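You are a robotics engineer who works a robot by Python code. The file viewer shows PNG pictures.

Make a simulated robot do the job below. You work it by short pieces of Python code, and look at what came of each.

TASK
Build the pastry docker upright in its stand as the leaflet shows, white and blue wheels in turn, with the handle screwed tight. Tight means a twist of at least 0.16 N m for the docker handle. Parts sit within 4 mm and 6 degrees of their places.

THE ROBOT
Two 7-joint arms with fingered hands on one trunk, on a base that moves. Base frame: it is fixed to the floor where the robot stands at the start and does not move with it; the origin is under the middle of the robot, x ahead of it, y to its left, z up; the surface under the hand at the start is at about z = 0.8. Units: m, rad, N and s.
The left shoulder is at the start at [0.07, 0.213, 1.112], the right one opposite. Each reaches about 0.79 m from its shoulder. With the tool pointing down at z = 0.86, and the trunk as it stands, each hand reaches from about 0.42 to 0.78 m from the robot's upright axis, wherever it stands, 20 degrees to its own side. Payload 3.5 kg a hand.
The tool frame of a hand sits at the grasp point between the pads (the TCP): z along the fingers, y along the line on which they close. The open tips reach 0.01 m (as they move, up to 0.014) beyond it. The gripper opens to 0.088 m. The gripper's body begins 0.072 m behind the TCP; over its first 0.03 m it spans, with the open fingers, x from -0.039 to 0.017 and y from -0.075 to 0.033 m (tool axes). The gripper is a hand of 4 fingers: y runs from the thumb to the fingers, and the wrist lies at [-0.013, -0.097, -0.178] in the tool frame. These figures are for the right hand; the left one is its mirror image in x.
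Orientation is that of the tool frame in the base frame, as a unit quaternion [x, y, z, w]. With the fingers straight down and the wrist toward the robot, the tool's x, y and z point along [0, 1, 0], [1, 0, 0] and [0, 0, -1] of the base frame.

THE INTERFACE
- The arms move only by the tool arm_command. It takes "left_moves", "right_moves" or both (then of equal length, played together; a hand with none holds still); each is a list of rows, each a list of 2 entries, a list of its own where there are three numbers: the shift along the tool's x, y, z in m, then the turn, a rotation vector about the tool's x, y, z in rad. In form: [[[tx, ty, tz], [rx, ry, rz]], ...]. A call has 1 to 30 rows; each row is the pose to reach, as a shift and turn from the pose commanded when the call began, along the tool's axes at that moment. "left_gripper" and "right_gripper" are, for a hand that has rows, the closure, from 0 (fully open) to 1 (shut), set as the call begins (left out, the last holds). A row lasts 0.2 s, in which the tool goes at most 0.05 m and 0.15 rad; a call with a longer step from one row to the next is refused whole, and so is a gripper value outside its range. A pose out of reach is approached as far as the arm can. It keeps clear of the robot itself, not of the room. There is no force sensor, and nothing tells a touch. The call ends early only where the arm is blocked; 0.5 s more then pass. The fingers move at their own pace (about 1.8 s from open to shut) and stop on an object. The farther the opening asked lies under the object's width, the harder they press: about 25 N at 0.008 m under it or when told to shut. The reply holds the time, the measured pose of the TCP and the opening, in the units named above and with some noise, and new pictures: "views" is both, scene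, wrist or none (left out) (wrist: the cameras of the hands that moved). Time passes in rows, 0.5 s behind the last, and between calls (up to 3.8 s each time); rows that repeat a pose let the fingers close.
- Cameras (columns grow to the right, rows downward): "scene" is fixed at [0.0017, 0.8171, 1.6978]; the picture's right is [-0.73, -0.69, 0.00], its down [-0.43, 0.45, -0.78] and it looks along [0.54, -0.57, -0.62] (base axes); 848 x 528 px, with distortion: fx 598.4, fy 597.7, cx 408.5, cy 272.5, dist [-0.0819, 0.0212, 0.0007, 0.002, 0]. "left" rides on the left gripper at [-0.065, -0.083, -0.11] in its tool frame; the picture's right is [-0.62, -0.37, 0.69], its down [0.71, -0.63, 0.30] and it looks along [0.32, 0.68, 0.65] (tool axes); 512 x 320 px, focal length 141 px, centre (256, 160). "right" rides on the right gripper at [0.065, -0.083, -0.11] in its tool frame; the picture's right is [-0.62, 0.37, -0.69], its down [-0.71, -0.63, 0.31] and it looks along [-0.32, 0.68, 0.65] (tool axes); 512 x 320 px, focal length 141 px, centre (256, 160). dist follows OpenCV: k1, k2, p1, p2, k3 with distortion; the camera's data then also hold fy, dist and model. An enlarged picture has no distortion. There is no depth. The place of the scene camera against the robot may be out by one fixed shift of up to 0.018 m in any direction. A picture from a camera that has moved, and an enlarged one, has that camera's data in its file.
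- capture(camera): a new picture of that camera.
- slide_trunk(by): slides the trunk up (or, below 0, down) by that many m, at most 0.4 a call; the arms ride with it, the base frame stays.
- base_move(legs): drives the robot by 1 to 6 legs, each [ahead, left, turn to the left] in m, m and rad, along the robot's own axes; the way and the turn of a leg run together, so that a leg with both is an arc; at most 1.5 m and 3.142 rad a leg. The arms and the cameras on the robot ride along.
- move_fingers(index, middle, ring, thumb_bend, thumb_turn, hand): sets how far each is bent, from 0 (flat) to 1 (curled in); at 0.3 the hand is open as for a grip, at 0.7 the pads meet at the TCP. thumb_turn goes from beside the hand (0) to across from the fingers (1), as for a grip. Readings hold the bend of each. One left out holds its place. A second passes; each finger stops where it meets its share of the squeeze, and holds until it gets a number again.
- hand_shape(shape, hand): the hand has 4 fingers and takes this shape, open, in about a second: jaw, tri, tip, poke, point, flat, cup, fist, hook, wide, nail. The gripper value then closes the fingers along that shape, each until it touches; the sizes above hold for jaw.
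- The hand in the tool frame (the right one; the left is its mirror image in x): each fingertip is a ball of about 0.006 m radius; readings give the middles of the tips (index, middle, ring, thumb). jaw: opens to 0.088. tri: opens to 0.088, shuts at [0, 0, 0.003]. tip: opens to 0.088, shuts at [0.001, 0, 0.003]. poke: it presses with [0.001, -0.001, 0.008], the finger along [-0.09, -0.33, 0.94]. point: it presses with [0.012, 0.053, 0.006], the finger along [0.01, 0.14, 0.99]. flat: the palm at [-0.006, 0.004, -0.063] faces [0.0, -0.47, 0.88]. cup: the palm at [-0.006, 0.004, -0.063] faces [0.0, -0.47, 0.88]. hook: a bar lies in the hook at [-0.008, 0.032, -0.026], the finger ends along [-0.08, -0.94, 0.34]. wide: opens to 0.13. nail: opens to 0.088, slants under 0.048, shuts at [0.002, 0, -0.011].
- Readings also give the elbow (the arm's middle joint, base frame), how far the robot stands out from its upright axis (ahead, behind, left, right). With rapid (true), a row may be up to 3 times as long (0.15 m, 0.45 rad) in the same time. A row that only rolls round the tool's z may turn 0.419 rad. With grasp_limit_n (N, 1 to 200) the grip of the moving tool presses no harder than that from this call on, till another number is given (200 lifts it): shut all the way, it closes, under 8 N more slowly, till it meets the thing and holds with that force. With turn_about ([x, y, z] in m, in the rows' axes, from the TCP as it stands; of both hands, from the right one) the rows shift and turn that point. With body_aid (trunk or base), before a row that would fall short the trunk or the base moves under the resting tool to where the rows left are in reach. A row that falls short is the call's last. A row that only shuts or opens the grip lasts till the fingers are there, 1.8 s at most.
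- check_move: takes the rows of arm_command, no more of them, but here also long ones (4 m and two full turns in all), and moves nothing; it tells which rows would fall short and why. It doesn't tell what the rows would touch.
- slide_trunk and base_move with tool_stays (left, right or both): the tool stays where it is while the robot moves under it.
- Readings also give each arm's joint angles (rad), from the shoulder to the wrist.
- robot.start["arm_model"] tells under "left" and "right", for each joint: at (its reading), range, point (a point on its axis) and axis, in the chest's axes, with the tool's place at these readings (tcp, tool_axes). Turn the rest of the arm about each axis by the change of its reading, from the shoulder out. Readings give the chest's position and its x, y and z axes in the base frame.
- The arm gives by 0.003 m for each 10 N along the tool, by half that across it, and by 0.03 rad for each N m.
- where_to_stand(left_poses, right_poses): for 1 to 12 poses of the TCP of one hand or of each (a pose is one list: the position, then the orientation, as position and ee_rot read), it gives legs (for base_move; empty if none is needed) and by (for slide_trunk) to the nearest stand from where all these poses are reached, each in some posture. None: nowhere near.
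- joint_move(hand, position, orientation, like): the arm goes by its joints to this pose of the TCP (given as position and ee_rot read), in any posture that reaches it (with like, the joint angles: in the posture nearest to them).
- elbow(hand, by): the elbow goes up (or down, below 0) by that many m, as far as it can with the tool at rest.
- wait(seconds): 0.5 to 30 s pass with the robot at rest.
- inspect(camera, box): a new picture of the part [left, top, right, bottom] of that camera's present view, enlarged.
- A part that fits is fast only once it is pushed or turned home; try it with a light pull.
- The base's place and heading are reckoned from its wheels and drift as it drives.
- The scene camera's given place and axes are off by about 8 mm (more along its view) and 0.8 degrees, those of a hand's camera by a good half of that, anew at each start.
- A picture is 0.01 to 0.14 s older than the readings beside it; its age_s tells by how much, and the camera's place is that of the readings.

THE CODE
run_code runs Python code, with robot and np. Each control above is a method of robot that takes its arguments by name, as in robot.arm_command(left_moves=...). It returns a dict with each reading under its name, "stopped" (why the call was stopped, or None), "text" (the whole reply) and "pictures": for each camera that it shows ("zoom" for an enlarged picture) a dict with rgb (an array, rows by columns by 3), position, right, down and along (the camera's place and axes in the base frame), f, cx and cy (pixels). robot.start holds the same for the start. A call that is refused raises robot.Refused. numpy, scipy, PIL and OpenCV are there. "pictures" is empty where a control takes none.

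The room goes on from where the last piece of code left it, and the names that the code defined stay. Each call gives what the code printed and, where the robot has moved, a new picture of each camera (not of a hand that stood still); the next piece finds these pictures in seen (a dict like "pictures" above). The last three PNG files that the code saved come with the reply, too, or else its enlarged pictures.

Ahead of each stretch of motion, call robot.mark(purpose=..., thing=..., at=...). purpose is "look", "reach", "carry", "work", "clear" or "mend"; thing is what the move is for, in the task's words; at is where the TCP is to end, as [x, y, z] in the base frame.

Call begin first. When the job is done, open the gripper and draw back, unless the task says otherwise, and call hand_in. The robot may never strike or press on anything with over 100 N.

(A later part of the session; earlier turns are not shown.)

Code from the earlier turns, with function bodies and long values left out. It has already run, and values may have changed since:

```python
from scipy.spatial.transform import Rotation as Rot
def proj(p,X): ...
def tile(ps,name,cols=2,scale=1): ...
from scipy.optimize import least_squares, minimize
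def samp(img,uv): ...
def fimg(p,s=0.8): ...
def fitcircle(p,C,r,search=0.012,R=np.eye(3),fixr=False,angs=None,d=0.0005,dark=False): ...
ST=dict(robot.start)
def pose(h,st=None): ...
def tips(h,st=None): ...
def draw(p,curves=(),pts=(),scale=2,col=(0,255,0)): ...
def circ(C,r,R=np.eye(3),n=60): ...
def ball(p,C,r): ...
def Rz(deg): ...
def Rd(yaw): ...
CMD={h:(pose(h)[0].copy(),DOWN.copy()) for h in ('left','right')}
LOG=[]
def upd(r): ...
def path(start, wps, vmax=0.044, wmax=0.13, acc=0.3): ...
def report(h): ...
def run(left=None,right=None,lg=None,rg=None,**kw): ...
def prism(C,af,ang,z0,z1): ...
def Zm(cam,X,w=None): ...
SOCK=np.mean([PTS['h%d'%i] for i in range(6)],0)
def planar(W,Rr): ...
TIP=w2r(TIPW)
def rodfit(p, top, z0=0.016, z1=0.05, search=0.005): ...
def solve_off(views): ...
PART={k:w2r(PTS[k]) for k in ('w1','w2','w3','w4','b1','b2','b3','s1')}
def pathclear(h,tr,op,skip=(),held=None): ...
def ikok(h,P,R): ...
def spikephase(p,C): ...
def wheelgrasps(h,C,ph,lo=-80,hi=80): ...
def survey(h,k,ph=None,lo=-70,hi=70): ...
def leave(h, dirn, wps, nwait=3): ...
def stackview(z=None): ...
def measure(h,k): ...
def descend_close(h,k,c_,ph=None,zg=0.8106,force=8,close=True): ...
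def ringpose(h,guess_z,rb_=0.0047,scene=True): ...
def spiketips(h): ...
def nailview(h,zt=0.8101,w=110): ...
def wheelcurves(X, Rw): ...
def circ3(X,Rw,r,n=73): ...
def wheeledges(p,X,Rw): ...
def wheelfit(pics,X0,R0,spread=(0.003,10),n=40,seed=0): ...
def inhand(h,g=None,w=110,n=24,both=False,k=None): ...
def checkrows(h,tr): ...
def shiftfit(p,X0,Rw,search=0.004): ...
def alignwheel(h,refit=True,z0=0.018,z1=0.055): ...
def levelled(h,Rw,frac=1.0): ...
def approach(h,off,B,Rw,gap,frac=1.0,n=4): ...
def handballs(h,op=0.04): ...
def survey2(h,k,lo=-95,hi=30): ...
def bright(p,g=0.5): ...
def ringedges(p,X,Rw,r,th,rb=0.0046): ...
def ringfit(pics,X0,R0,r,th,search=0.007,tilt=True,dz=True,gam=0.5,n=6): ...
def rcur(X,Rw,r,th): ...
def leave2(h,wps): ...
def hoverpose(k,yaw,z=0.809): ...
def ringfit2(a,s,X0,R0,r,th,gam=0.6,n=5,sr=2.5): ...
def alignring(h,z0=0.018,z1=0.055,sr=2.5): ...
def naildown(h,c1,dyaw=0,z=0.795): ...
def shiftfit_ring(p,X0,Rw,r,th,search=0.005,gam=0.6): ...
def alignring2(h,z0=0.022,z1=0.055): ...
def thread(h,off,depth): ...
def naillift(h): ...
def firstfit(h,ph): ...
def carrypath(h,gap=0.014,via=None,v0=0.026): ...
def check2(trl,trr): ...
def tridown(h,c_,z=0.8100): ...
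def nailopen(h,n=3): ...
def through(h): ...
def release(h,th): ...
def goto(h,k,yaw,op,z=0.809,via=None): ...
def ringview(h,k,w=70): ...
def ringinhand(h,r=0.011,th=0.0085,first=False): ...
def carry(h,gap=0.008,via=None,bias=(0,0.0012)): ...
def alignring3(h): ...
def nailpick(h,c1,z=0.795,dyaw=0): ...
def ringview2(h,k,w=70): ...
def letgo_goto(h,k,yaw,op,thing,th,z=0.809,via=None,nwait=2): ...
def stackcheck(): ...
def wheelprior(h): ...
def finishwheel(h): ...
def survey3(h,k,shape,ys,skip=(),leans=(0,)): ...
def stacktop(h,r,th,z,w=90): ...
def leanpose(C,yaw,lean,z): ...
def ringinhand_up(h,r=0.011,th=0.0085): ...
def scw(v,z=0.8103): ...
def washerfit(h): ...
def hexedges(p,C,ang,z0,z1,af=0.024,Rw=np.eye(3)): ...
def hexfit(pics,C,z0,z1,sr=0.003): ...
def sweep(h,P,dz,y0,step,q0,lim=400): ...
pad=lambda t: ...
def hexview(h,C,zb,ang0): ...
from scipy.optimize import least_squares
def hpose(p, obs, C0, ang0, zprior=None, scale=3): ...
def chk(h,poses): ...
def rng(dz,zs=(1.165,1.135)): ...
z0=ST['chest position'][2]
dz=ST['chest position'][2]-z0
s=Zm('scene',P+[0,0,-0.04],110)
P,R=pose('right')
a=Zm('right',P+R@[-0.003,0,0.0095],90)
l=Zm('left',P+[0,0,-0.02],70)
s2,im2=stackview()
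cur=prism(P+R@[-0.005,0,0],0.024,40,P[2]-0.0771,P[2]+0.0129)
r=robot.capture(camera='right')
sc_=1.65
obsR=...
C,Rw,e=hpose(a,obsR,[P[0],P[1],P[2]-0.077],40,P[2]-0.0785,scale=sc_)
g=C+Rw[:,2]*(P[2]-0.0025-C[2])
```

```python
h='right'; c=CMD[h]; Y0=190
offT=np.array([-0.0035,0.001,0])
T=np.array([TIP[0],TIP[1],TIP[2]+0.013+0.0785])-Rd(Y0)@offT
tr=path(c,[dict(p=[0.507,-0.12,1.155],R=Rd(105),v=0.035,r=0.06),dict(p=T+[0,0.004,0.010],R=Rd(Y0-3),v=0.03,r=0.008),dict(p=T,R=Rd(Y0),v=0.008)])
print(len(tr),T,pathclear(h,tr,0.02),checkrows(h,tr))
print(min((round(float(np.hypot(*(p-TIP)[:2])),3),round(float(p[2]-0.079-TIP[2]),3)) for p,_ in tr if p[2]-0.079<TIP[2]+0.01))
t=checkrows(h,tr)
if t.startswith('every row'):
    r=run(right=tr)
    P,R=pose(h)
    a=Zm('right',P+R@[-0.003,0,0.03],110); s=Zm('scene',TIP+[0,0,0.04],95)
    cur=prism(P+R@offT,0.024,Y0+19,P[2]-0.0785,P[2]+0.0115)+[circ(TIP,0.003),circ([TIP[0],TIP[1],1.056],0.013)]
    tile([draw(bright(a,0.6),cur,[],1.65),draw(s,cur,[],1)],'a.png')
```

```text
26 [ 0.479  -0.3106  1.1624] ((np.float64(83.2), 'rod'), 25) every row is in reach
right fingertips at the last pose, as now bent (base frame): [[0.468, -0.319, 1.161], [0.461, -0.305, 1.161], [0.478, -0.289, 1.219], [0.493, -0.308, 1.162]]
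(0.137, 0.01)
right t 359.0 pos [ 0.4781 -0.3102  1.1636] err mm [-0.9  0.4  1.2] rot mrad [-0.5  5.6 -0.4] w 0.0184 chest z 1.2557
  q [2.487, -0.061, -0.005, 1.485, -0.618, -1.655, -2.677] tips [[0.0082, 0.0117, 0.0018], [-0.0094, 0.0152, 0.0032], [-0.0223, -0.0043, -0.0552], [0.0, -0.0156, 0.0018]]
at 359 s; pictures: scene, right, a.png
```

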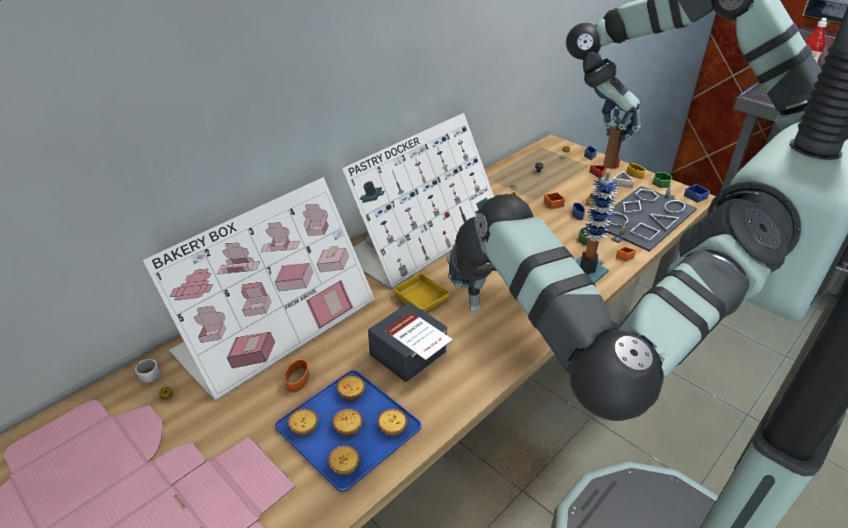

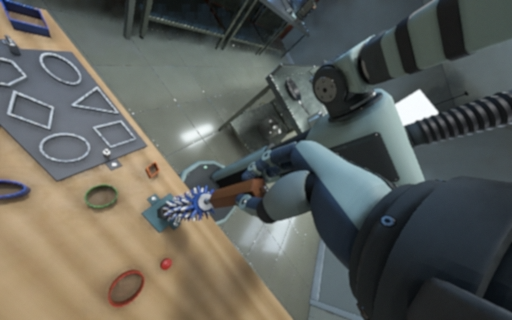

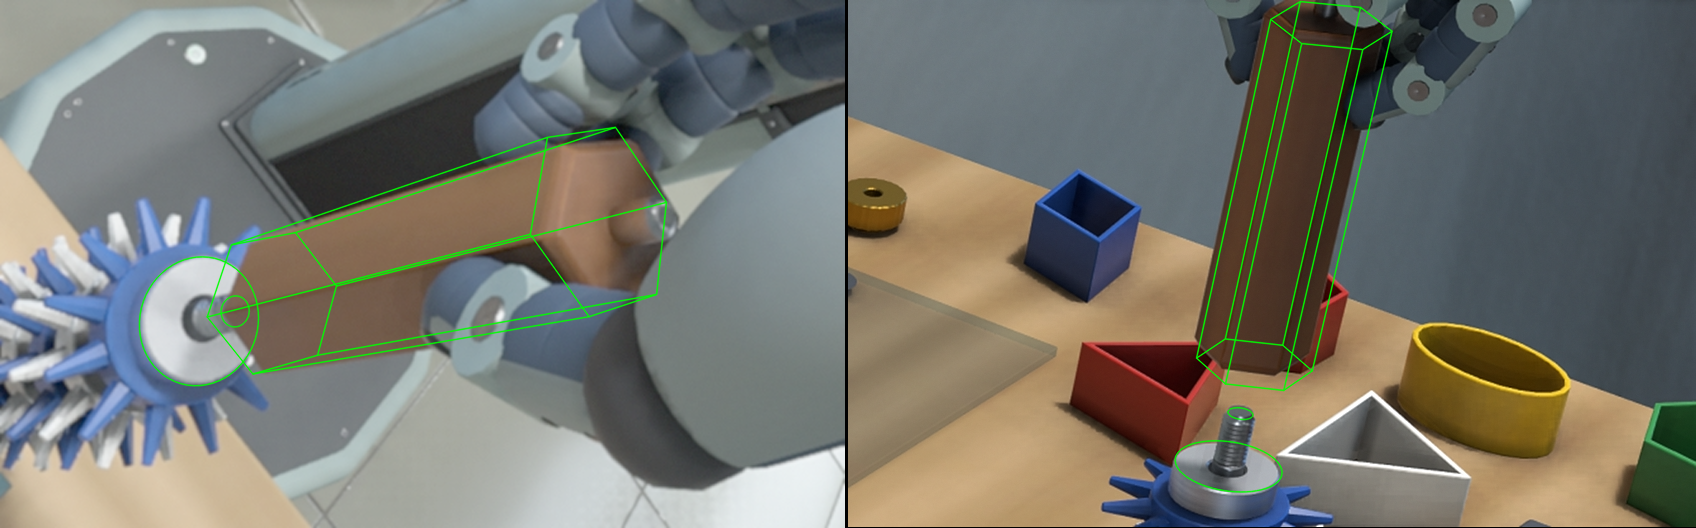

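```python
def hedges(p,C,Rw,z0,z1,bottom=True,d=0.0004):
    o=p['position']; t=np.radians(60*np.arange(6)); e=np.stack([np.cos(t),np.sin(t),0*t],-1)@Rw.T; rc=0.024/np.sqrt(3); n_=Rw[:,2]
    v=o-C; v=v-(v@n_)*n_; D=np.linalg.norm(v); v/=D; w=np.cross(n_,v); I=[];O=[]; zs=np.linspace(z0,z1,16)[:,None]*n_
    vis=[((e[k]+e[(k+1)%6])/np.sqrt(3))@(v*D-rc*e[k])>0 for k in range(6)]
    for k in range(6):
        if vis[k] or vis[k-1]: I.append(C+rc*e[k]+zs-d*w); O.append(C+rc*e[k]+zs+d*w)
        if bottom and vis[k]:
            X=C+rc*(e[k]+np.linspace(0.15,0.85,6)[:,None]*(e[(k+1)%6]-e[k])); I.append(X+n_*d*1.3); O.append(X-n_*d*1.3)
    return np.vstack(I),np.vstack(O)
def hfull(pics,C,tilt,ang,zr=((0.003,0.055),(0.003,0.07)),bottom=True,tries=6):
    ims=[fimg(bright(p,0.6),1.0) for p in pics]
    def un(v):
        Rw=Rot.from_rotvec([-np.radians(v[3]),np.radians(v[2]),0]).as_matrix()@Rz(v[4]*3); return C+[v[0]*1e-3,v[1]*1e-3,0],Rw
    def sc(v,d):
        Cc,Rw=un(v); s=0
        for k,(p,img) in enumerate(zip(pics,ims)):
            I,O=hedges(p,Cc+[0,0,v[5+k]*1e-3],Rw,*zr[k],bottom=bottom,d=d); s+=np.sqrt(np.linalg.norm(samp(img,proj(p,I))-samp(img,proj(p,O)),axis=-1)).mean()
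        return -s
    rs=np.random.RandomState(0); out=[]
    for i in range(tries):
        v=np.array([0,0,tilt[0],tilt[1],ang/3]+[0]*len(pics),float)+(rs.randn(5+len(pics))*0.8 if i else 0)
        for d,st in((0.0015,1.0),(0.0008,0.5),(0.0004,0.25)):
            s=minimize(sc,v,args=(d,),method='Nelder-Mead',options=dict(initial_simplex=np.vstack([v,v+st*np.eye(len(v))]),xatol=0.02,fatol=1e-3)); v=s.x
        out.append((s.fun,tuple(v)))
    out.sort()
    for o in out[:3]: print(round(-o[0],2),np.round(o[1],2))
    v=np.array(out[0][1]); Cc,Rw=un(v); return Cc,Rw,v[5:]*1e-3
def hdraw(C,Rw):
    t=np.radians(60*np.arange(7)); e=np.stack([np.cos(t),np.sin(t),0*t],-1)@Rw.T*0.024/np.sqrt(3)
    a=C+e; b=a+Rw[:,2]*0.09; return [a,b]+[[a[i],b[i]] for i in range(6)]
P,R=pose('right')
a=Zm('right',P+R@[-0.003,0,0.04],90); s=Zm('scene',TIP+[0,0,0.035],85)
Cb,Rw,dzs=hfull([a,s],P+R@[-0.0035,0.001,0.0775],(0,2),29)
print(Cb,dzs,np.degrees(Rw[:2,2]))
wa,rw_,sc1=fitcircle(a,np.array([TIP[0],TIP[1],1.056]),0.0125,0.004,angs=np.radians(np.linspace(-130,100,60))); print('washer by hand cam',wa,rw_,sc1)
Xs=rodfit(s,TIP,0.003,0.012); print('rod by scene',Xs)
Xa=rodfit(a,TIP,0.0125,0.015); print('rod by hand',Xa)
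tile([draw(bright(a,0.6),hdraw(Cb+[0,0,dzs[0]],Rw)+[circ(wa,rw_)],[],1.65),draw(bright(s,0.7),hdraw(Cb+[0,0,dzs[1]],Rw)+[[Xs[0],Xs[0]-[0,0,0.014]]],[],1)],'a.png')
```

```text
14.48 [ 2.02  0.16 -0.17  0.93  7.79  7.25  2.65]
13.29 [ 2.29 -0.28 -0.5   1.38  7.82  1.43  2.42]
13.29 [ 2.3  -0.29 -0.52  1.4   7.8   1.45  2.42]
[ 0.4781 -0.3068  1.0861] [0.0072 0.0027] [-0.1747  0.9326]
washer by hand cam [ 0.477  -0.3072  1.056 ] 0.012615365555842488 12.603623977123126
rod by scene (array([ 0.4776, -0.3072,  1.0709]), array([0.9206, 0.3906, 0.    ]), np.float64(0.00019999999999993807), 0.0076, 40)
rod by hand (array([ 0.4776, -0.3069,  1.0709]), array([-0.5049, -0.8632,  0.    ]), np.float64(-0.000450000000000058), 0.008400000000000001, 40)
at 359 s; pictures: a.png
```

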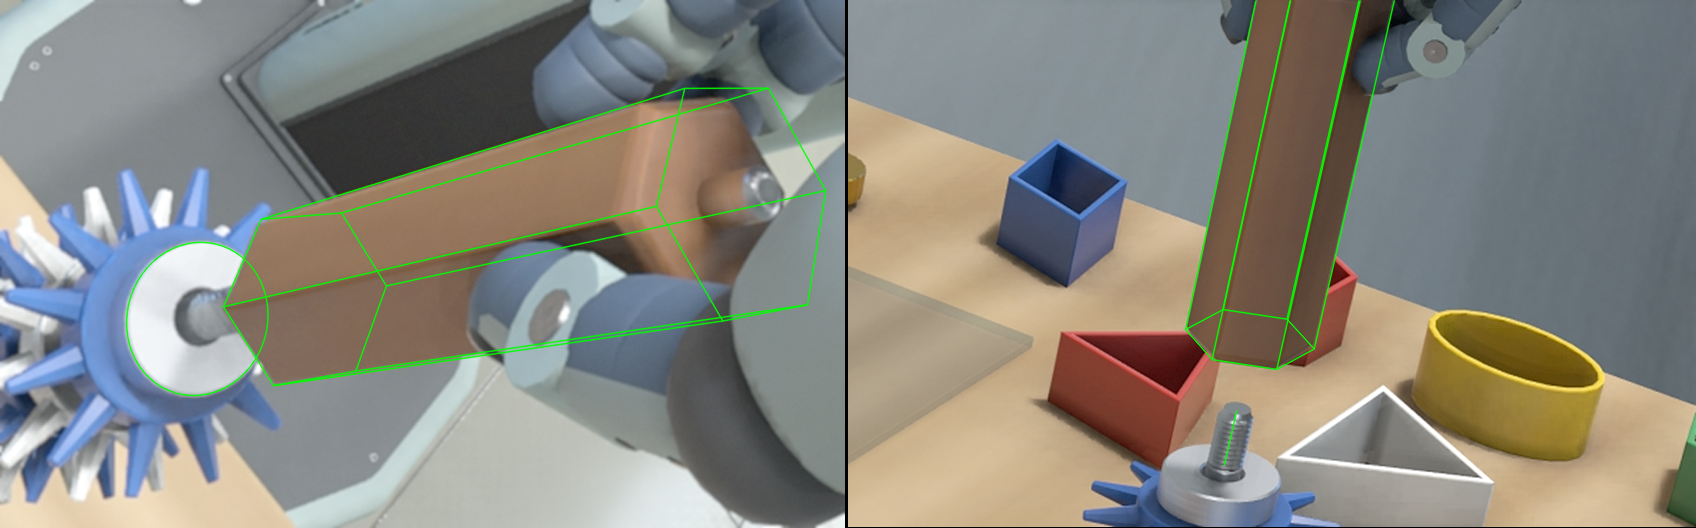

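```python
a1=Zm('right',P+R@[-0.003,0,0.02],80); s1=Zm('scene',TIP+[0,0,0.09],48); s0=Zm('scene',TIP+[0,0,0.01],48)
Cq=Cb+[0,0,0.002]
tile([draw(bright(a1,0.6),[],[],1.65),draw(bright(s1,0.55),hdraw(Cq,Rw)+[circ(Cq+Rw[:,2]*0.0982,0.002)],list(tips('right')),1),draw(bright(s0,0.55),[],[],1),draw(bright(a,0.6),hdraw(Cq,Rw)+[circ(Cq+Rw[:,2]*0.0982,0.002)]+[ball(a,t,0.006) for t in tips('right')[[0,3]]],[],1.65)],'a.png')
print(a['position'],s['position'])
```

```text
[ 0.571  -0.3621  1.2796] [-0.001   0.82    1.7032]
at 359 s; pictures: a.png
```

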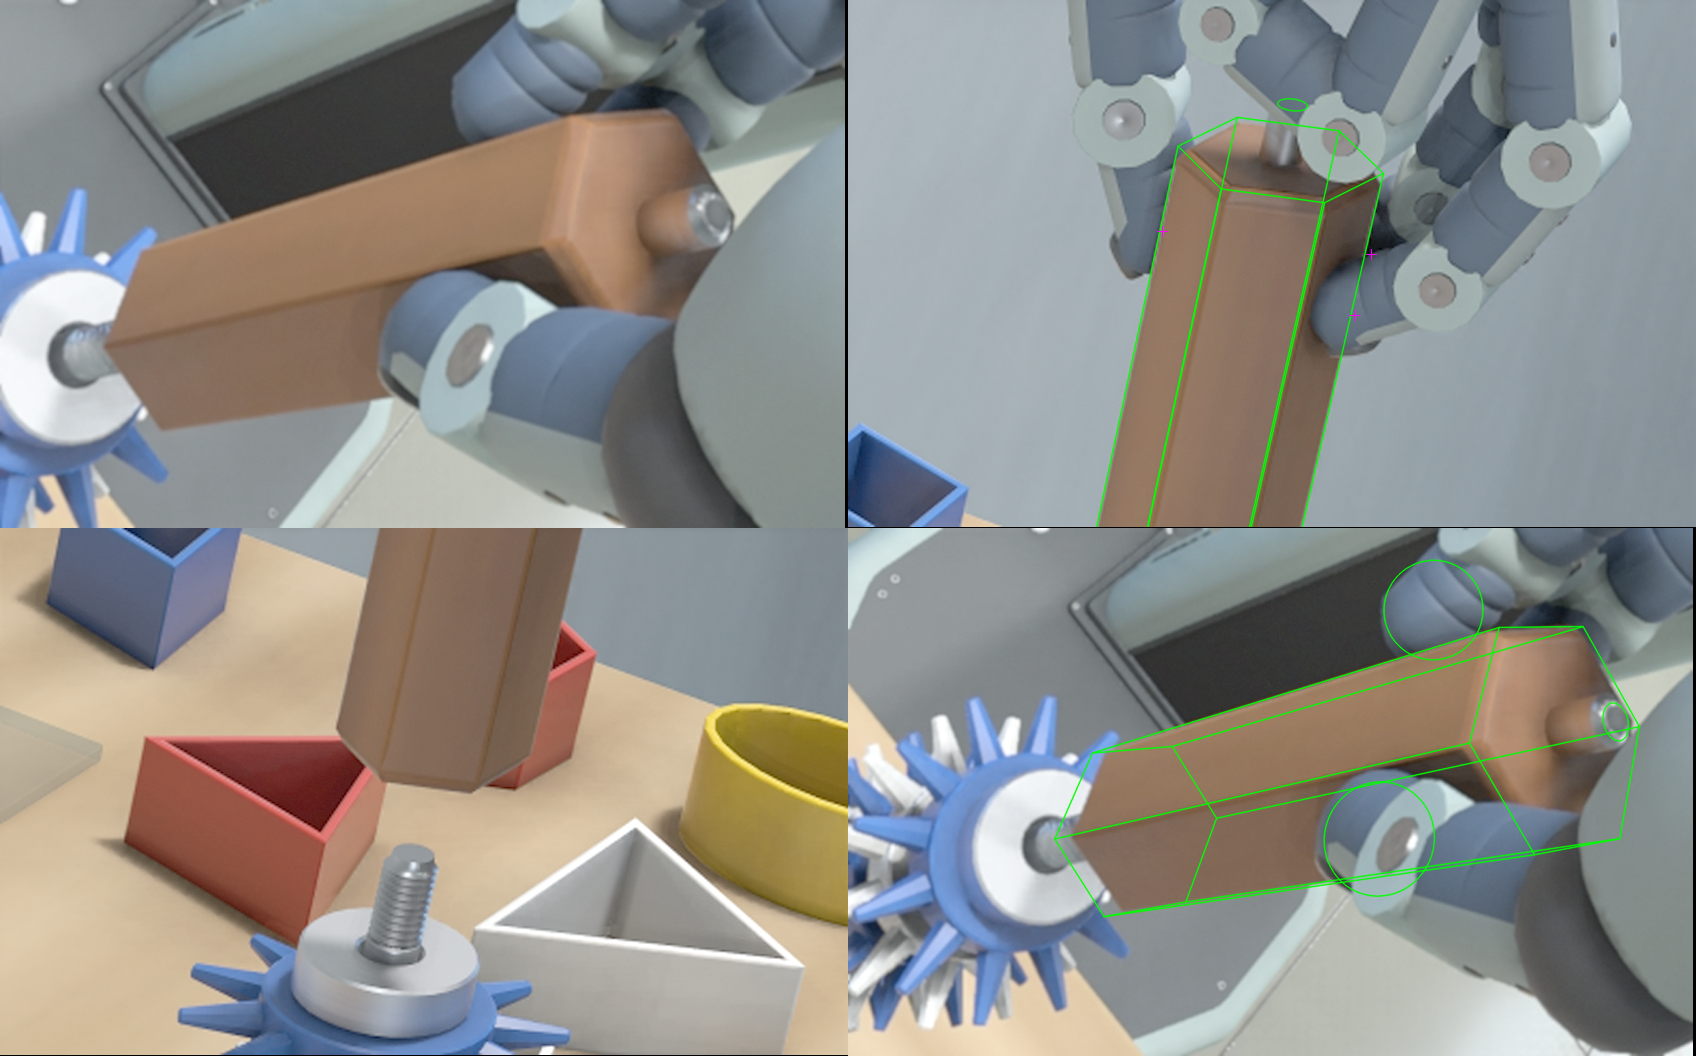

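```python
print(SOCK)
h='right'; c=CMD[h]; P,R=pose(h)
B=np.array([0.4778,-0.3061,1.089]); Bin=R.T@(B-P); Rin=R.T@Rw
tr=approach(h,np.array([0.0002,0.0010]),B,Rw,0.0030,frac=0.6)
print(len(tr),tr[-1][0]-c[0])
r=run(right=tr)
def halign(ang=None):
    P,R=pose('right'); Rw0=R@Rin; an=np.degrees(np.arctan2(Rw0[1,0],Rw0[0,0]))%60 if ang is None else ang
    a=Zm('right',P+R@[-0.003,0,0.055],70); s=Zm('scene',TIP+[0,0,0.02],60)
    Cb,Rw,dzs=hfull([a,s],P+R@Bin,np.degrees(Rw0[:2,2]),an,zr=((0.003,0.045),(0.003,0.05)),tries=5)
    wa,rw_,sc1=fitcircle(a,np.array([TIP[0],TIP[1],1.056]),0.0126,0.003,fixr=True,angs=np.radians(np.linspace(-105,45,60)))
    Xs=rodfit(s,TIP,0.008,0.013)
    print('bottom',Cb,'dz',np.round(dzs*1e3,1),'tilt',np.round(np.degrees(Rw[:2,2]),2),'washer',wa,round(sc1,1),'rod',Xs[0],Xs[3])
    off=solve_off([(a,Cb,wa+[0.0003,0.0005,0]),(s,Cb,Xs[0])]); print('off mm',np.round(off*1e3,2))
    tile([draw(bright(a,0.6),hdraw(Cb+[0,0,dzs[0]],Rw)+[circ(wa,rw_)],[],1.65),draw(bright(s,0.7),hdraw(Cb+[0,0,dzs[1]],Rw)+[[Xs[0],Xs[0]-[0,0,0.014]]],[],1),draw(bright(a,0.6),[],[],1.65),draw(bright(s,0.7),[],[],1)],'a.png')
    return Cb,Rw,dzs,off
Cb,Rw,dzs,off=halign()
```

```text
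[ 0.4776 -0.3073  0.848 ]
3 [-0.0001 -0.0017 -0.0151]
right t 360.0 pos [ 0.4767 -0.3113  1.1479] err mm [-2.2  1.   0.6] rot mrad [-1.8  4.6 -3.2] w 0.0184 chest z 1.2557
  q [2.464, -0.077, -0.037, 1.503, -0.637, -1.609, -2.69] tips [[0.0082, 0.0117, 0.0018], [-0.0094, 0.0152, 0.0032], [-0.0223, -0.0043, -0.0552], [0.0, -0.0156, 0.0018]]
14.88 [ 1.18 -1.55 -1.2   1.75  7.83  6.57  0.34]
14.88 [ 1.18 -1.56 -1.19  1.78  7.82  6.55  0.34]
14.88 [ 1.19 -1.56 -1.21  1.79  7.83  6.56  0.33]
bottom [ 0.4775 -0.3081  1.0733] dz [6.6 0.3] tilt [-1.2   1.75] washer [ 0.4772 -0.3076  1.056 ] 11.6 rod [ 0.4776 -0.3072  1.0709] 0.0076
sideways mm [ 0.79 -0.35] dirs [[-0.53, -0.85], [0.92, 0.39]]
off mm [ 0.02 -0.94]
at 360 s; pictures: scene, right, a.png
```

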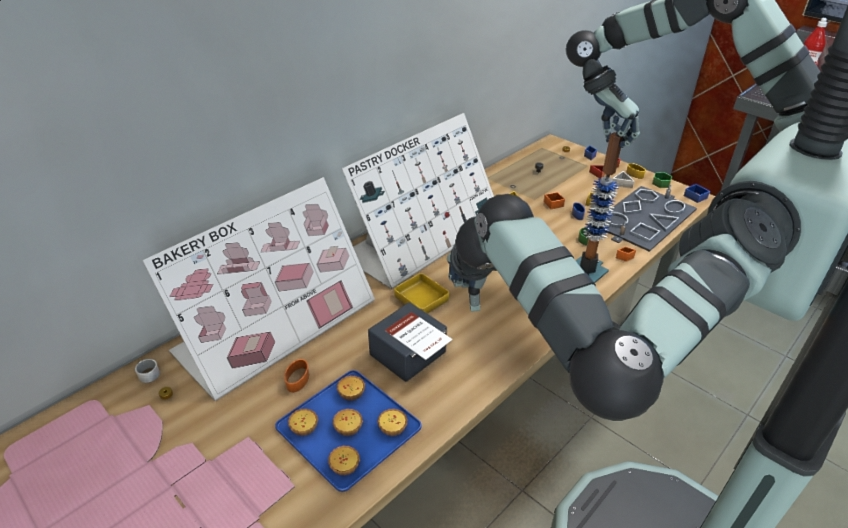

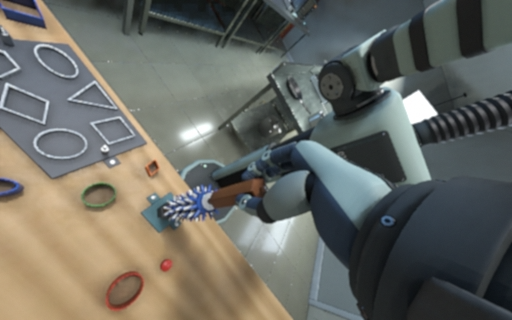

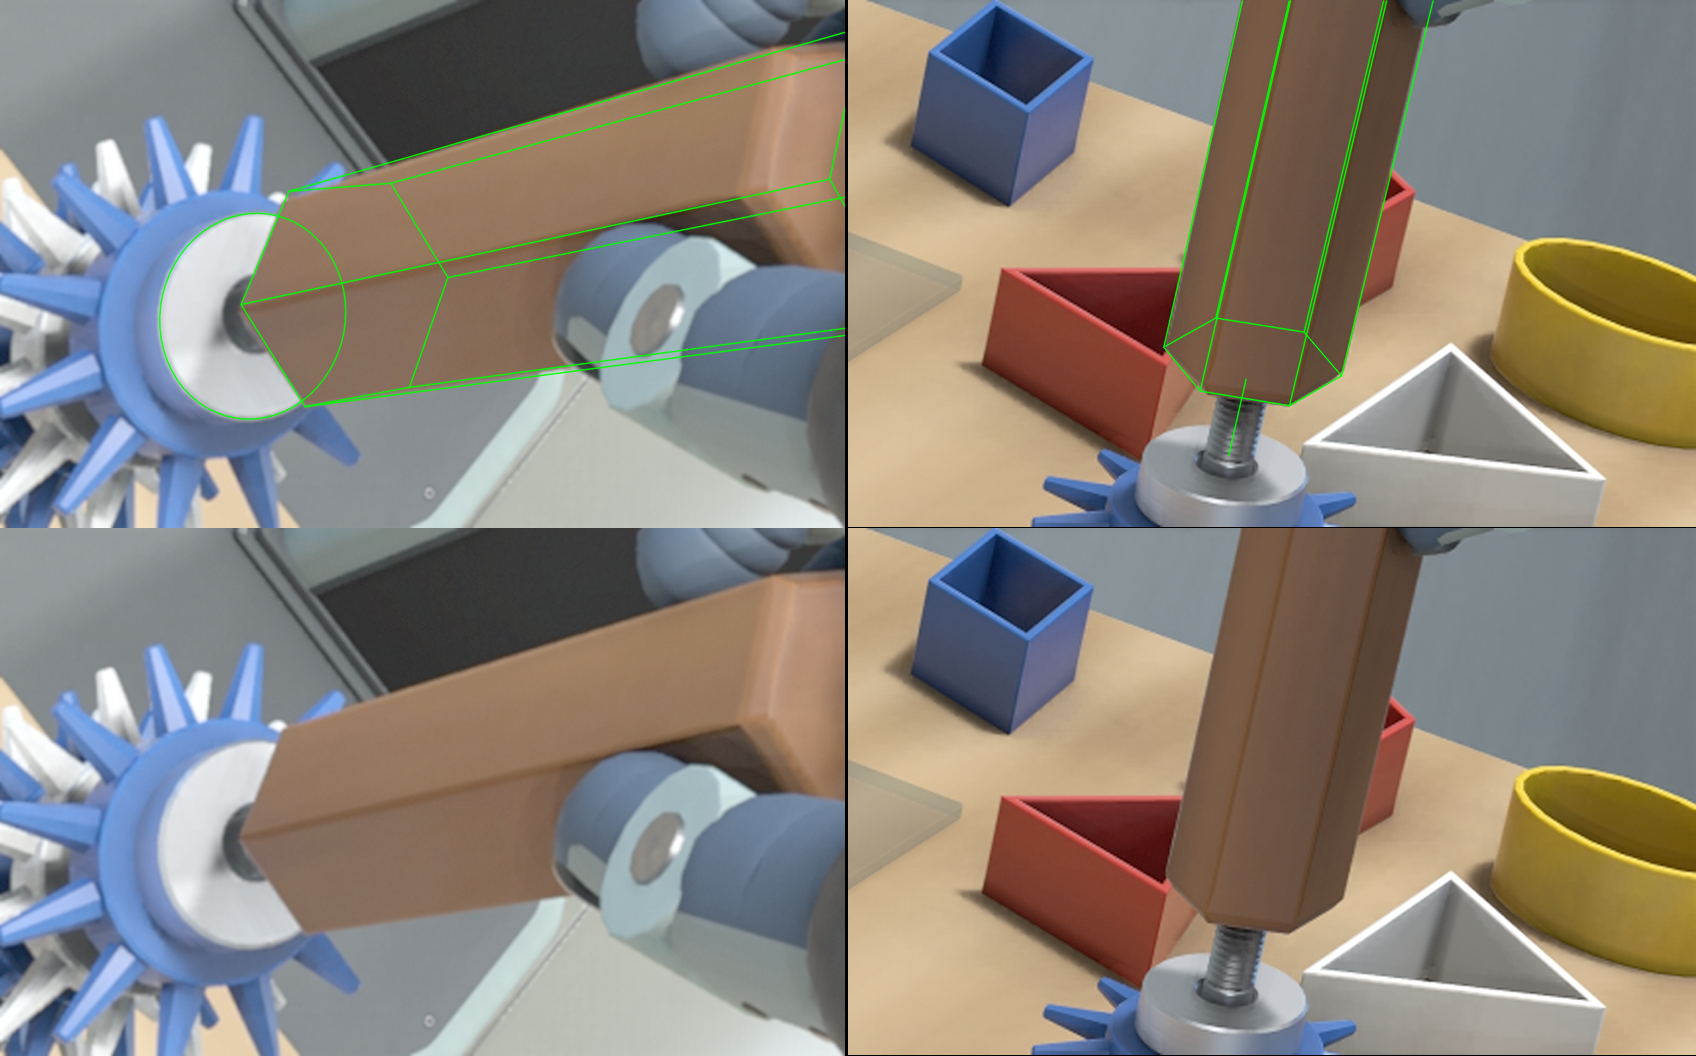

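```python
P,R=pose('right')
a=Zm('right',P+R@[-0.003,0,0.075],48)
tile([draw(bright(a,0.6),[],[],3)],'a.png',cols=1)
```

```text
at 360 s; pictures: a.png
```

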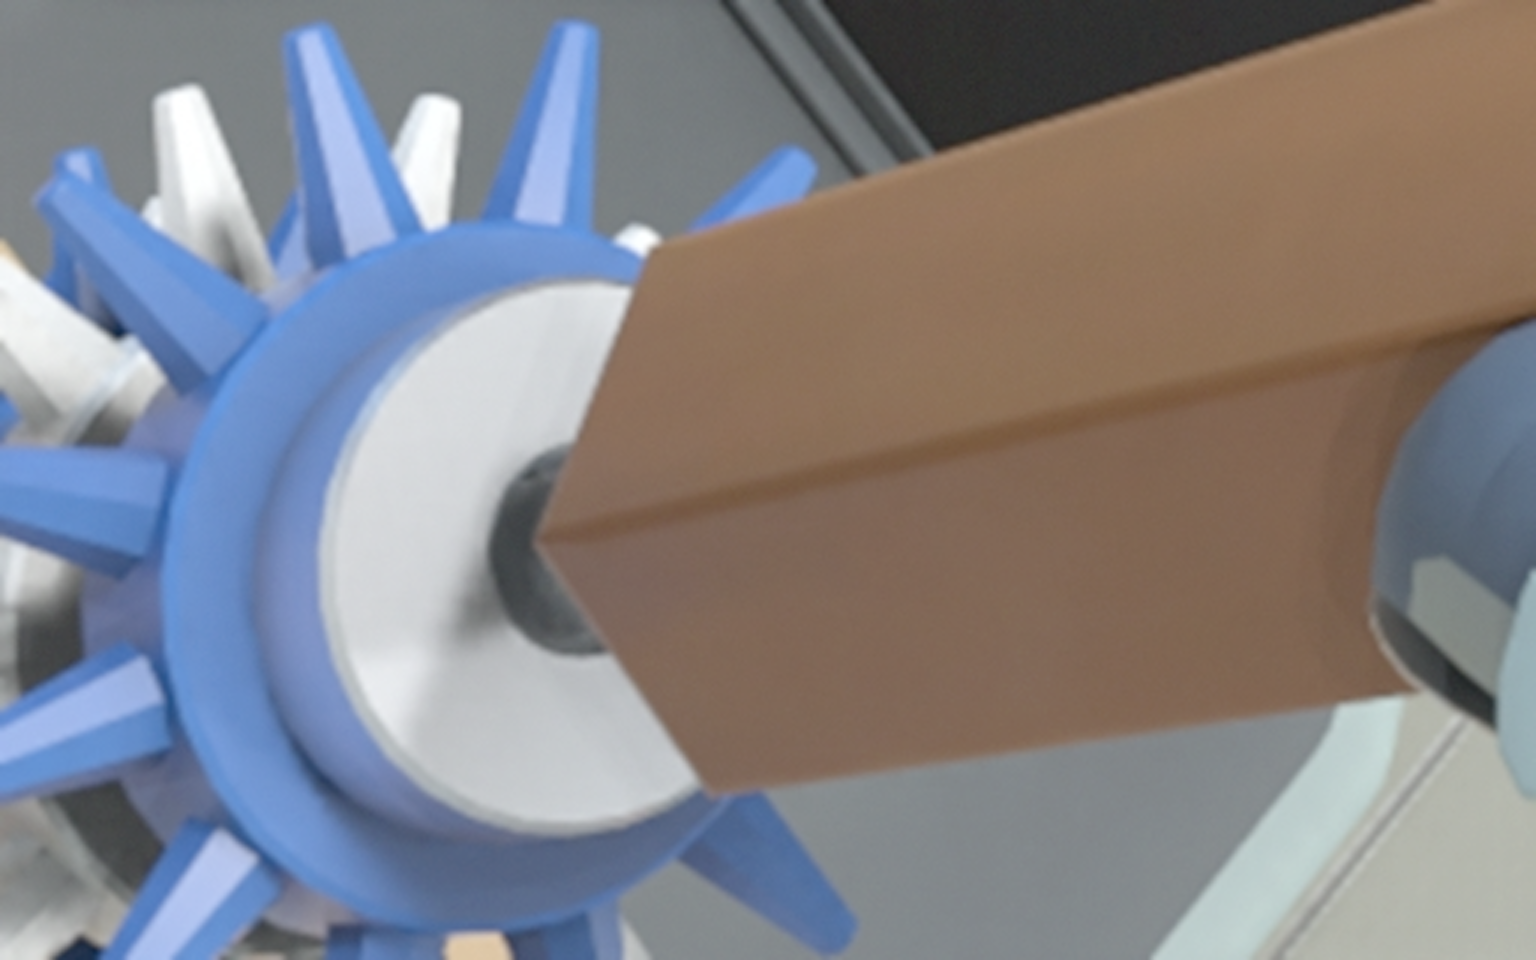

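```python
def onz(p,u,v,z,scale=3):
    u=(u+0.5)/scale-0.5; v=(v+0.5)/scale-0.5
    d=np.array(p['along'])+np.array(p['right'])*(u-p['cx'])/p['f']+np.array(p['down'])*(v-p['cy'])/p['f']; o=np.array(p['position'])
    return o+d*(z-o[2])/d[2]
for z in (1.0735,1.075,1.077):
    V=[onz(a,*uv,z) for uv in((651,250),(536,542),(710,797))]
    print(z,'sides',np.round([np.linalg.norm(V[0]-V[1])*1e3,np.linalg.norm(V[2]-V[1])*1e3,np.linalg.norm(V[2]-V[0])*1e3],2),'centre',V[0]+V[2]-V[1], (V[0]+V[2])/2+0.00693*((V[0]+V[2])/2-V[1])/np.linalg.norm((V[0]+V[2])/2-V[1]))
W=np.array([onz(a,*uv,1.056) for uv in((575,279),(400,352),(320,570),(400,760),(570,836),(680,805))])
f=least_squares(lambda v:np.linalg.norm(W[:,:2]-v[:2],axis=1)-v[2],[0.477,-0.307,0.0126]); print(f.x)
W=np.array([onz(a,*uv,1.056) for uv in((565,445),(510,480),(490,555),(520,630),(585,656))])
f=least_squares(lambda v:np.linalg.norm(W[:,:2]-v[:2],axis=1)-v[2],[0.477,-0.307,0.005]); print(f.x)
```

```text
1.0735 sides [13.62 13.76 23.74] centre [ 0.4752 -0.3061  1.0735] [ 0.4751 -0.3061  1.0735]
1.075 sides [13.51 13.65 23.55] centre [ 0.4759 -0.3066  1.075 ] [ 0.4758 -0.3065  1.075 ]
1.077 sides [13.37 13.5  23.3 ] centre [ 0.4769 -0.3072  1.077 ] [ 0.4767 -0.3071  1.077 ]
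[ 0.4771 -0.3075  0.0128]
[ 0.4769 -0.3075  0.005 ]
at 360 s; pictures: none, as the robot has not moved
```

```python
h='right'; c=CMD[h]
s_before=Zm('scene',TIP+[0,0,0.04],100)
tr=[(c[0]+[0.0004,0,-z],c[1]) for z in (0.001,0.003,0.005,0.0062)]
r=run(right=tr)
def hscene(zb0,ang,z1=0.06):
    s=Zm('scene',TIP+[0,0,0.035],90); img=fimg(bright(s,0.6),1.0); u=TIP-s['position']; w=np.array([-u[1],u[0],0]); w/=np.linalg.norm(w); v_=np.cross([0,0,1],w)
    def un(v): return np.array([TIP[0],TIP[1],zb0+v[1]*1e-3])+w*v[0]*1e-3, Rot.from_rotvec(v_*np.radians(v[2])).as_matrix()@Rz(v[3]*3)
    def sc(v,d):
        C,Rw=un(v); I,O=hedges(s,C,Rw,0.003,z1,d=d); return -np.sqrt(np.linalg.norm(samp(img,proj(s,I))-samp(img,proj(s,O)),axis=-1)).mean()
    out=[]
    for an in (ang+np.array([0,-20,-10,10,20,30])):
      for dz in (-2,1):
        v=np.array([0,dz,0,an/3.])
        for d,st in((0.0015,1.0),(0.0008,0.5),(0.0004,0.25)):
            m=minimize(sc,v,args=(d,),method='Nelder-Mead',options=dict(initial_simplex=np.vstack([v,v+st*np.eye(4)]),xatol=0.03,fatol=2e-3)); v=m.x
        out.append((m.fun,tuple(v)))
    f,v=min(out); C,Rw=un(np.array(v)); print('scene: side mm %.2f  bottom z %.4f  tilt %.2f  hex %.1f  score %.1f'%(v[0],C[2],v[2],(v[3]*3)%60,-f))
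    return s,C,Rw,(v[3]*3)%60
s,C,Rw_,an=hscene(1.0685,23.5)
P,R=pose(h); a=Zm('right',P+R@[-0.003,0,0.04],90)
tile([draw(bright(s,0.7),hdraw(C,Rw_),[],1),draw(bright(a,0.6),[],[],1.65),draw(bright(Zm('scene',TIP+[0,0,-0.005],48),0.7),[],[],1)],'a.png')
```

```text
right t 360.9 pos [ 0.4783 -0.3118  1.1421] err mm [-1.   0.5  1. ] rot mrad [-0.3  3.3 -3.2] w 0.0184 chest z 1.2557
  q [2.452, -0.086, -0.052, 1.506, -0.644, -1.592, -2.697] tips [[0.0082, 0.0117, 0.0018], [-0.0094, 0.0152, 0.0032], [-0.0223, -0.0043, -0.0552], [0.0, -0.0156, 0.0018]]
scene: side mm -0.06  bottom z 1.0688  tilt -0.24  hex 24.2  score 7.0
at 361 s; pictures: scene, right, a.png
```

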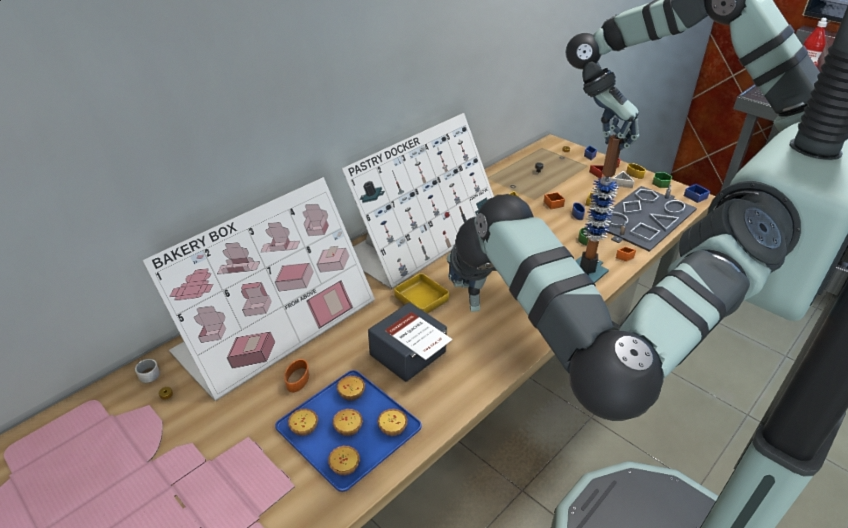

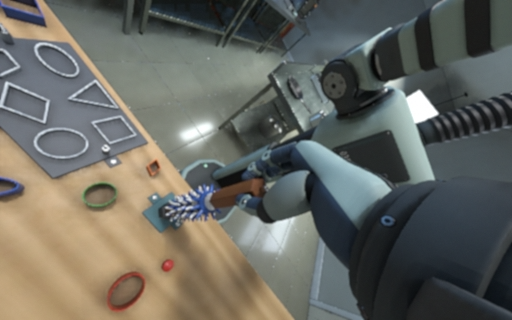

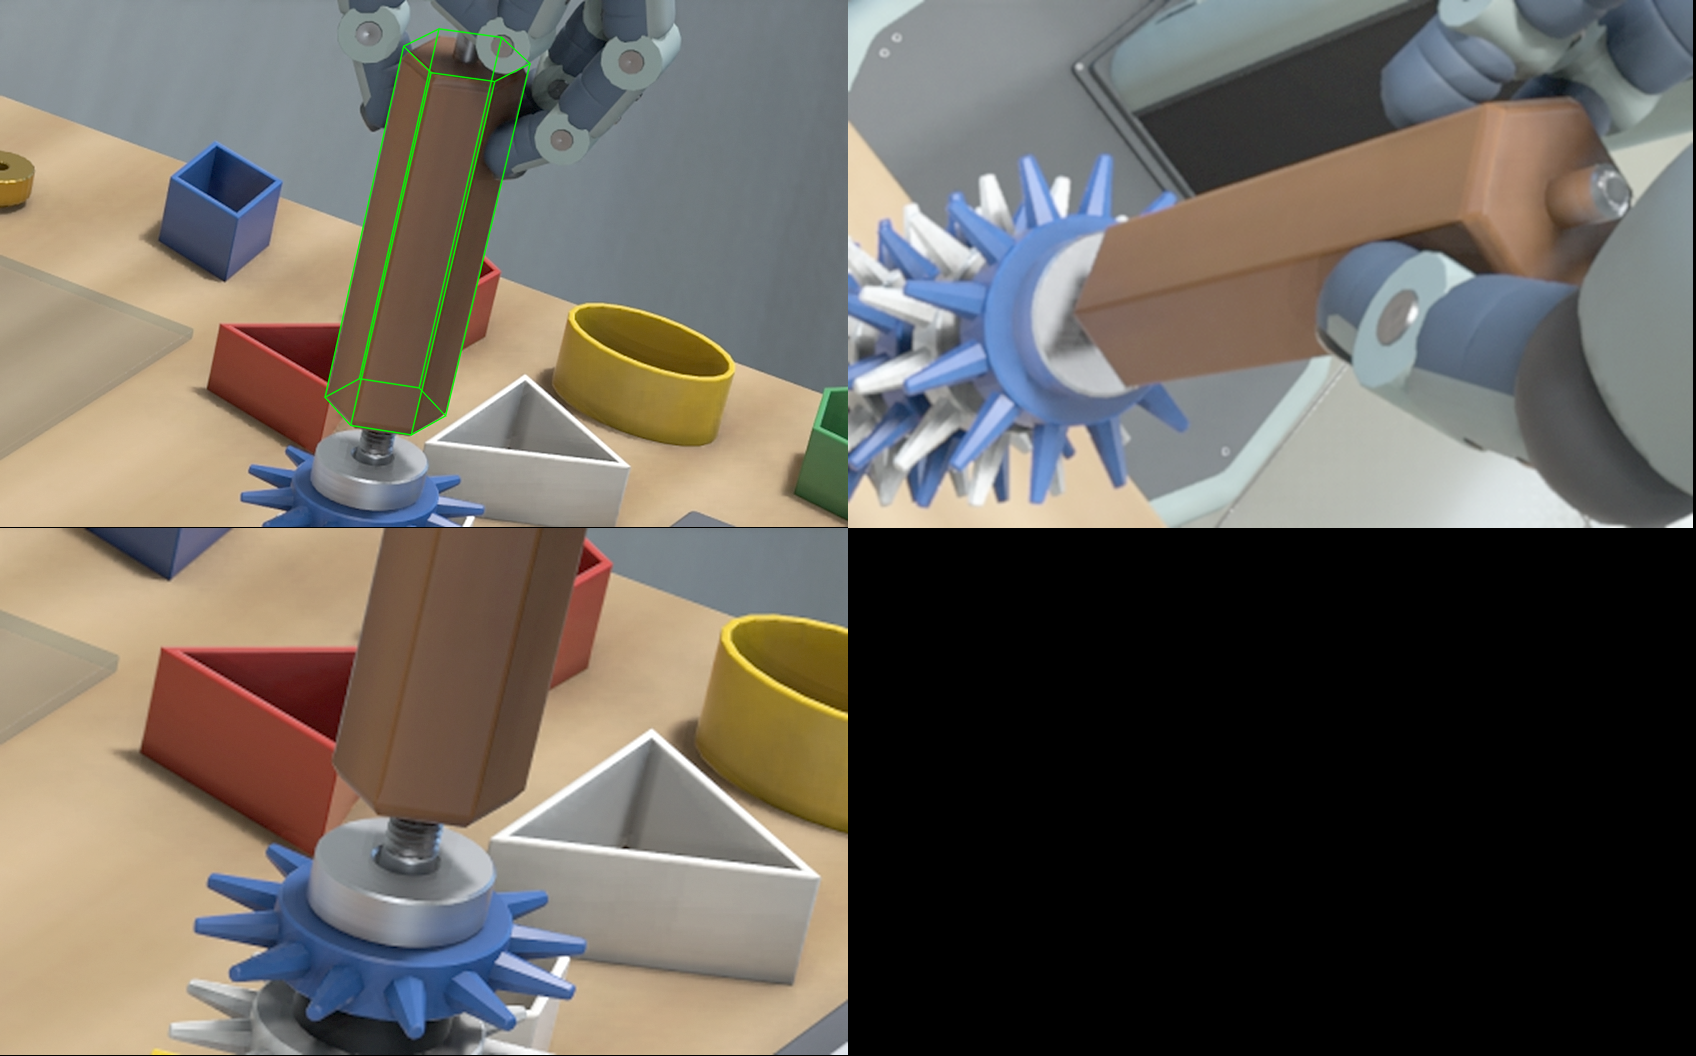

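```python
h='right'; c=CMD[h]
tr=[(c[0]+[0,0,-z],c[1]) for z in (0.0015,0.003,0.004)]
r=run(right=tr)
s,C,Rw_,an=hscene(1.065,24)
P,R=pose(h); a=Zm('right',P+R@[-0.003,0,0.04],90)
tile([draw(bright(s,0.7),hdraw(C,Rw_),[],1),draw(bright(a,0.6),[],[],1.65),draw(bright(Zm('scene',TIP+[0,0,-0.005],48),0.7),[],[],1)],'a.png')
```

```text
right t 362.0 pos [ 0.4777 -0.3119  1.1387] err mm [-1.6  0.4  1.6] rot mrad [-0.3  3.3 -3.2] w 0.0174 chest z 1.2557
  q [2.447, -0.093, -0.058, 1.51, -0.648, -1.58, -2.698] tips [[0.0071, 0.0086, 0.0029], [-0.0063, 0.0156, 0.0033], [-0.0223, -0.0043, -0.0552], [-0.0014, -0.0137, 0.0023]]
scene: side mm 0.00  bottom z 1.0642  tilt -0.18  hex 34.4  score 6.8
at 362 s; pictures: scene, right, a.png
```

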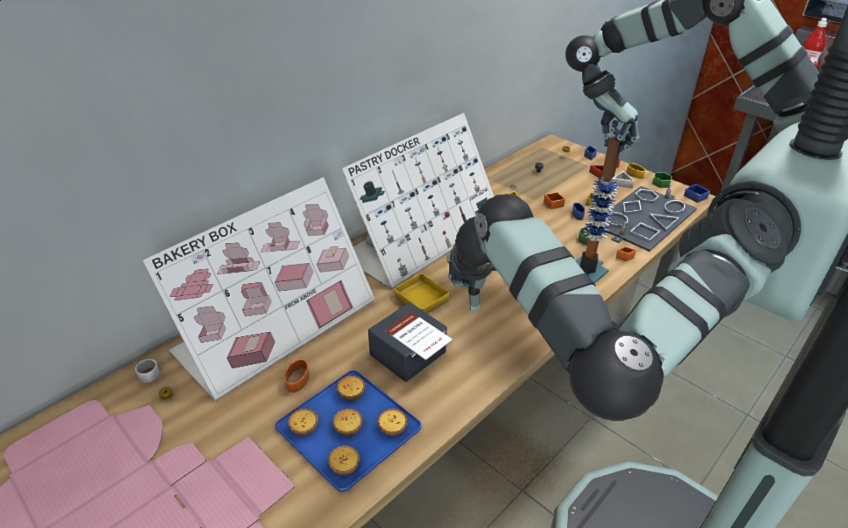

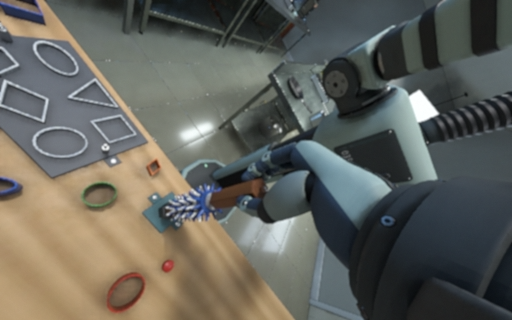

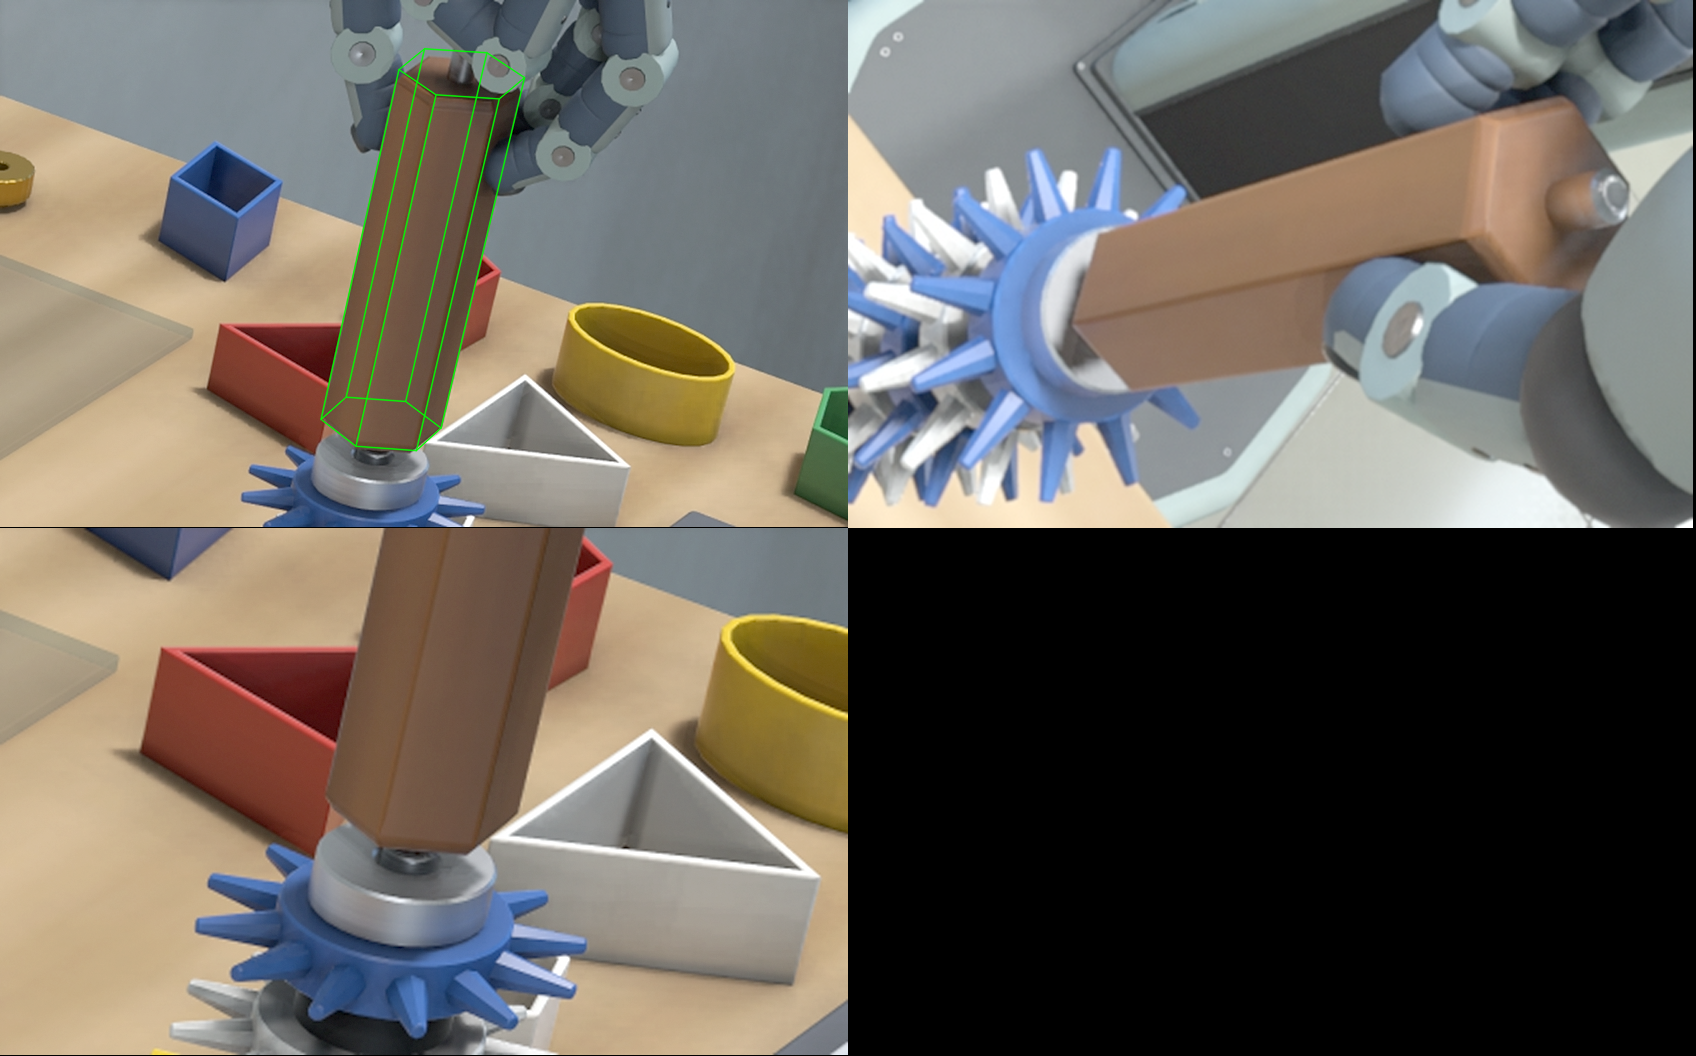

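```python
h='right'; c=CMD[h]
def turn(h,A,deg,dz=0.0,w=0.14,shift=(0,0)):
    c=CMD[h]; n=int(np.ceil(abs(np.radians(deg))/w))+2
    wt=np.ones(n); wt[0]=wt[-1]=0.35; wt[1]=wt[-2]=0.75; t=np.cumsum(wt)/wt.sum()
    A=np.array([A[0],A[1],0.])
    return [(A+Rz(deg*x)@(c[0]-A)+np.array([shift[0],shift[1],dz])*x,Rz(deg*x)@c[1]) for x in t]
def yawof(R): return np.degrees(np.arctan2(R[1,1],R[0,1]))
AX=(c[0]+c[1]@[-0.0046,-0.0005,0])[:2]; print(AX)
robot.mark(purpose='work',thing='loose handle',at=[float(TIP[0]),float(TIP[1]),1.137])
tr=turn(h,AX,-110,-0.0008); print(len(tr),checkrows(h,tr)[:40])
r=run(right=tr)
def hlook(zb,an):
    s,C,Rw_,an=hscene(zb,an)
    P,R=pose('right'); print('yaw',round(yawof(R),1),'axis in tool',np.round(R.T@(TIP-P)*1e3,1)[:2]); a=Zm('right',P+R@[-0.003,0,0.04],90)
    tile([draw(bright(s,0.7),hdraw(C,Rw_),[],1),draw(bright(a,0.6),[],[],1.65),draw(bright(Zm('scene',TIP+[0,0,-0.005],48),0.7),[],[],1),draw(bright(Zm('scene',[SOCK[0],SOCK[1],0.85],80),0.7),[],[],1)],'a.png')
    return C,an
C,an=hlook(1.0635,44)
```

```text
[ 0.479  -0.3077]
16 every row is in reach
right fingertips a
right t 365.5 pos [ 0.473  -0.3049  1.1386] err mm [-1.5  1.5  2.3] rot mrad [-0.7  6.   2.3] w 0.0178 chest z 1.2559
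  q [2.751, 0.571, 0.148, 2.023, -0.077, -0.693, -1.456] tips [[0.0076, 0.0118, 0.0029], [-0.0076, 0.0146, 0.0019], [-0.0223, -0.0043, -0.0552], [0.001, -0.0151, 0.0021]]
scene: side mm 0.14  bottom z 1.0636  tilt 0.12  hex 41.9  score 6.7
yaw 80.1 axis in tool [-4.4 -1.5]
at 365 s; pictures: scene, right, a.png
```

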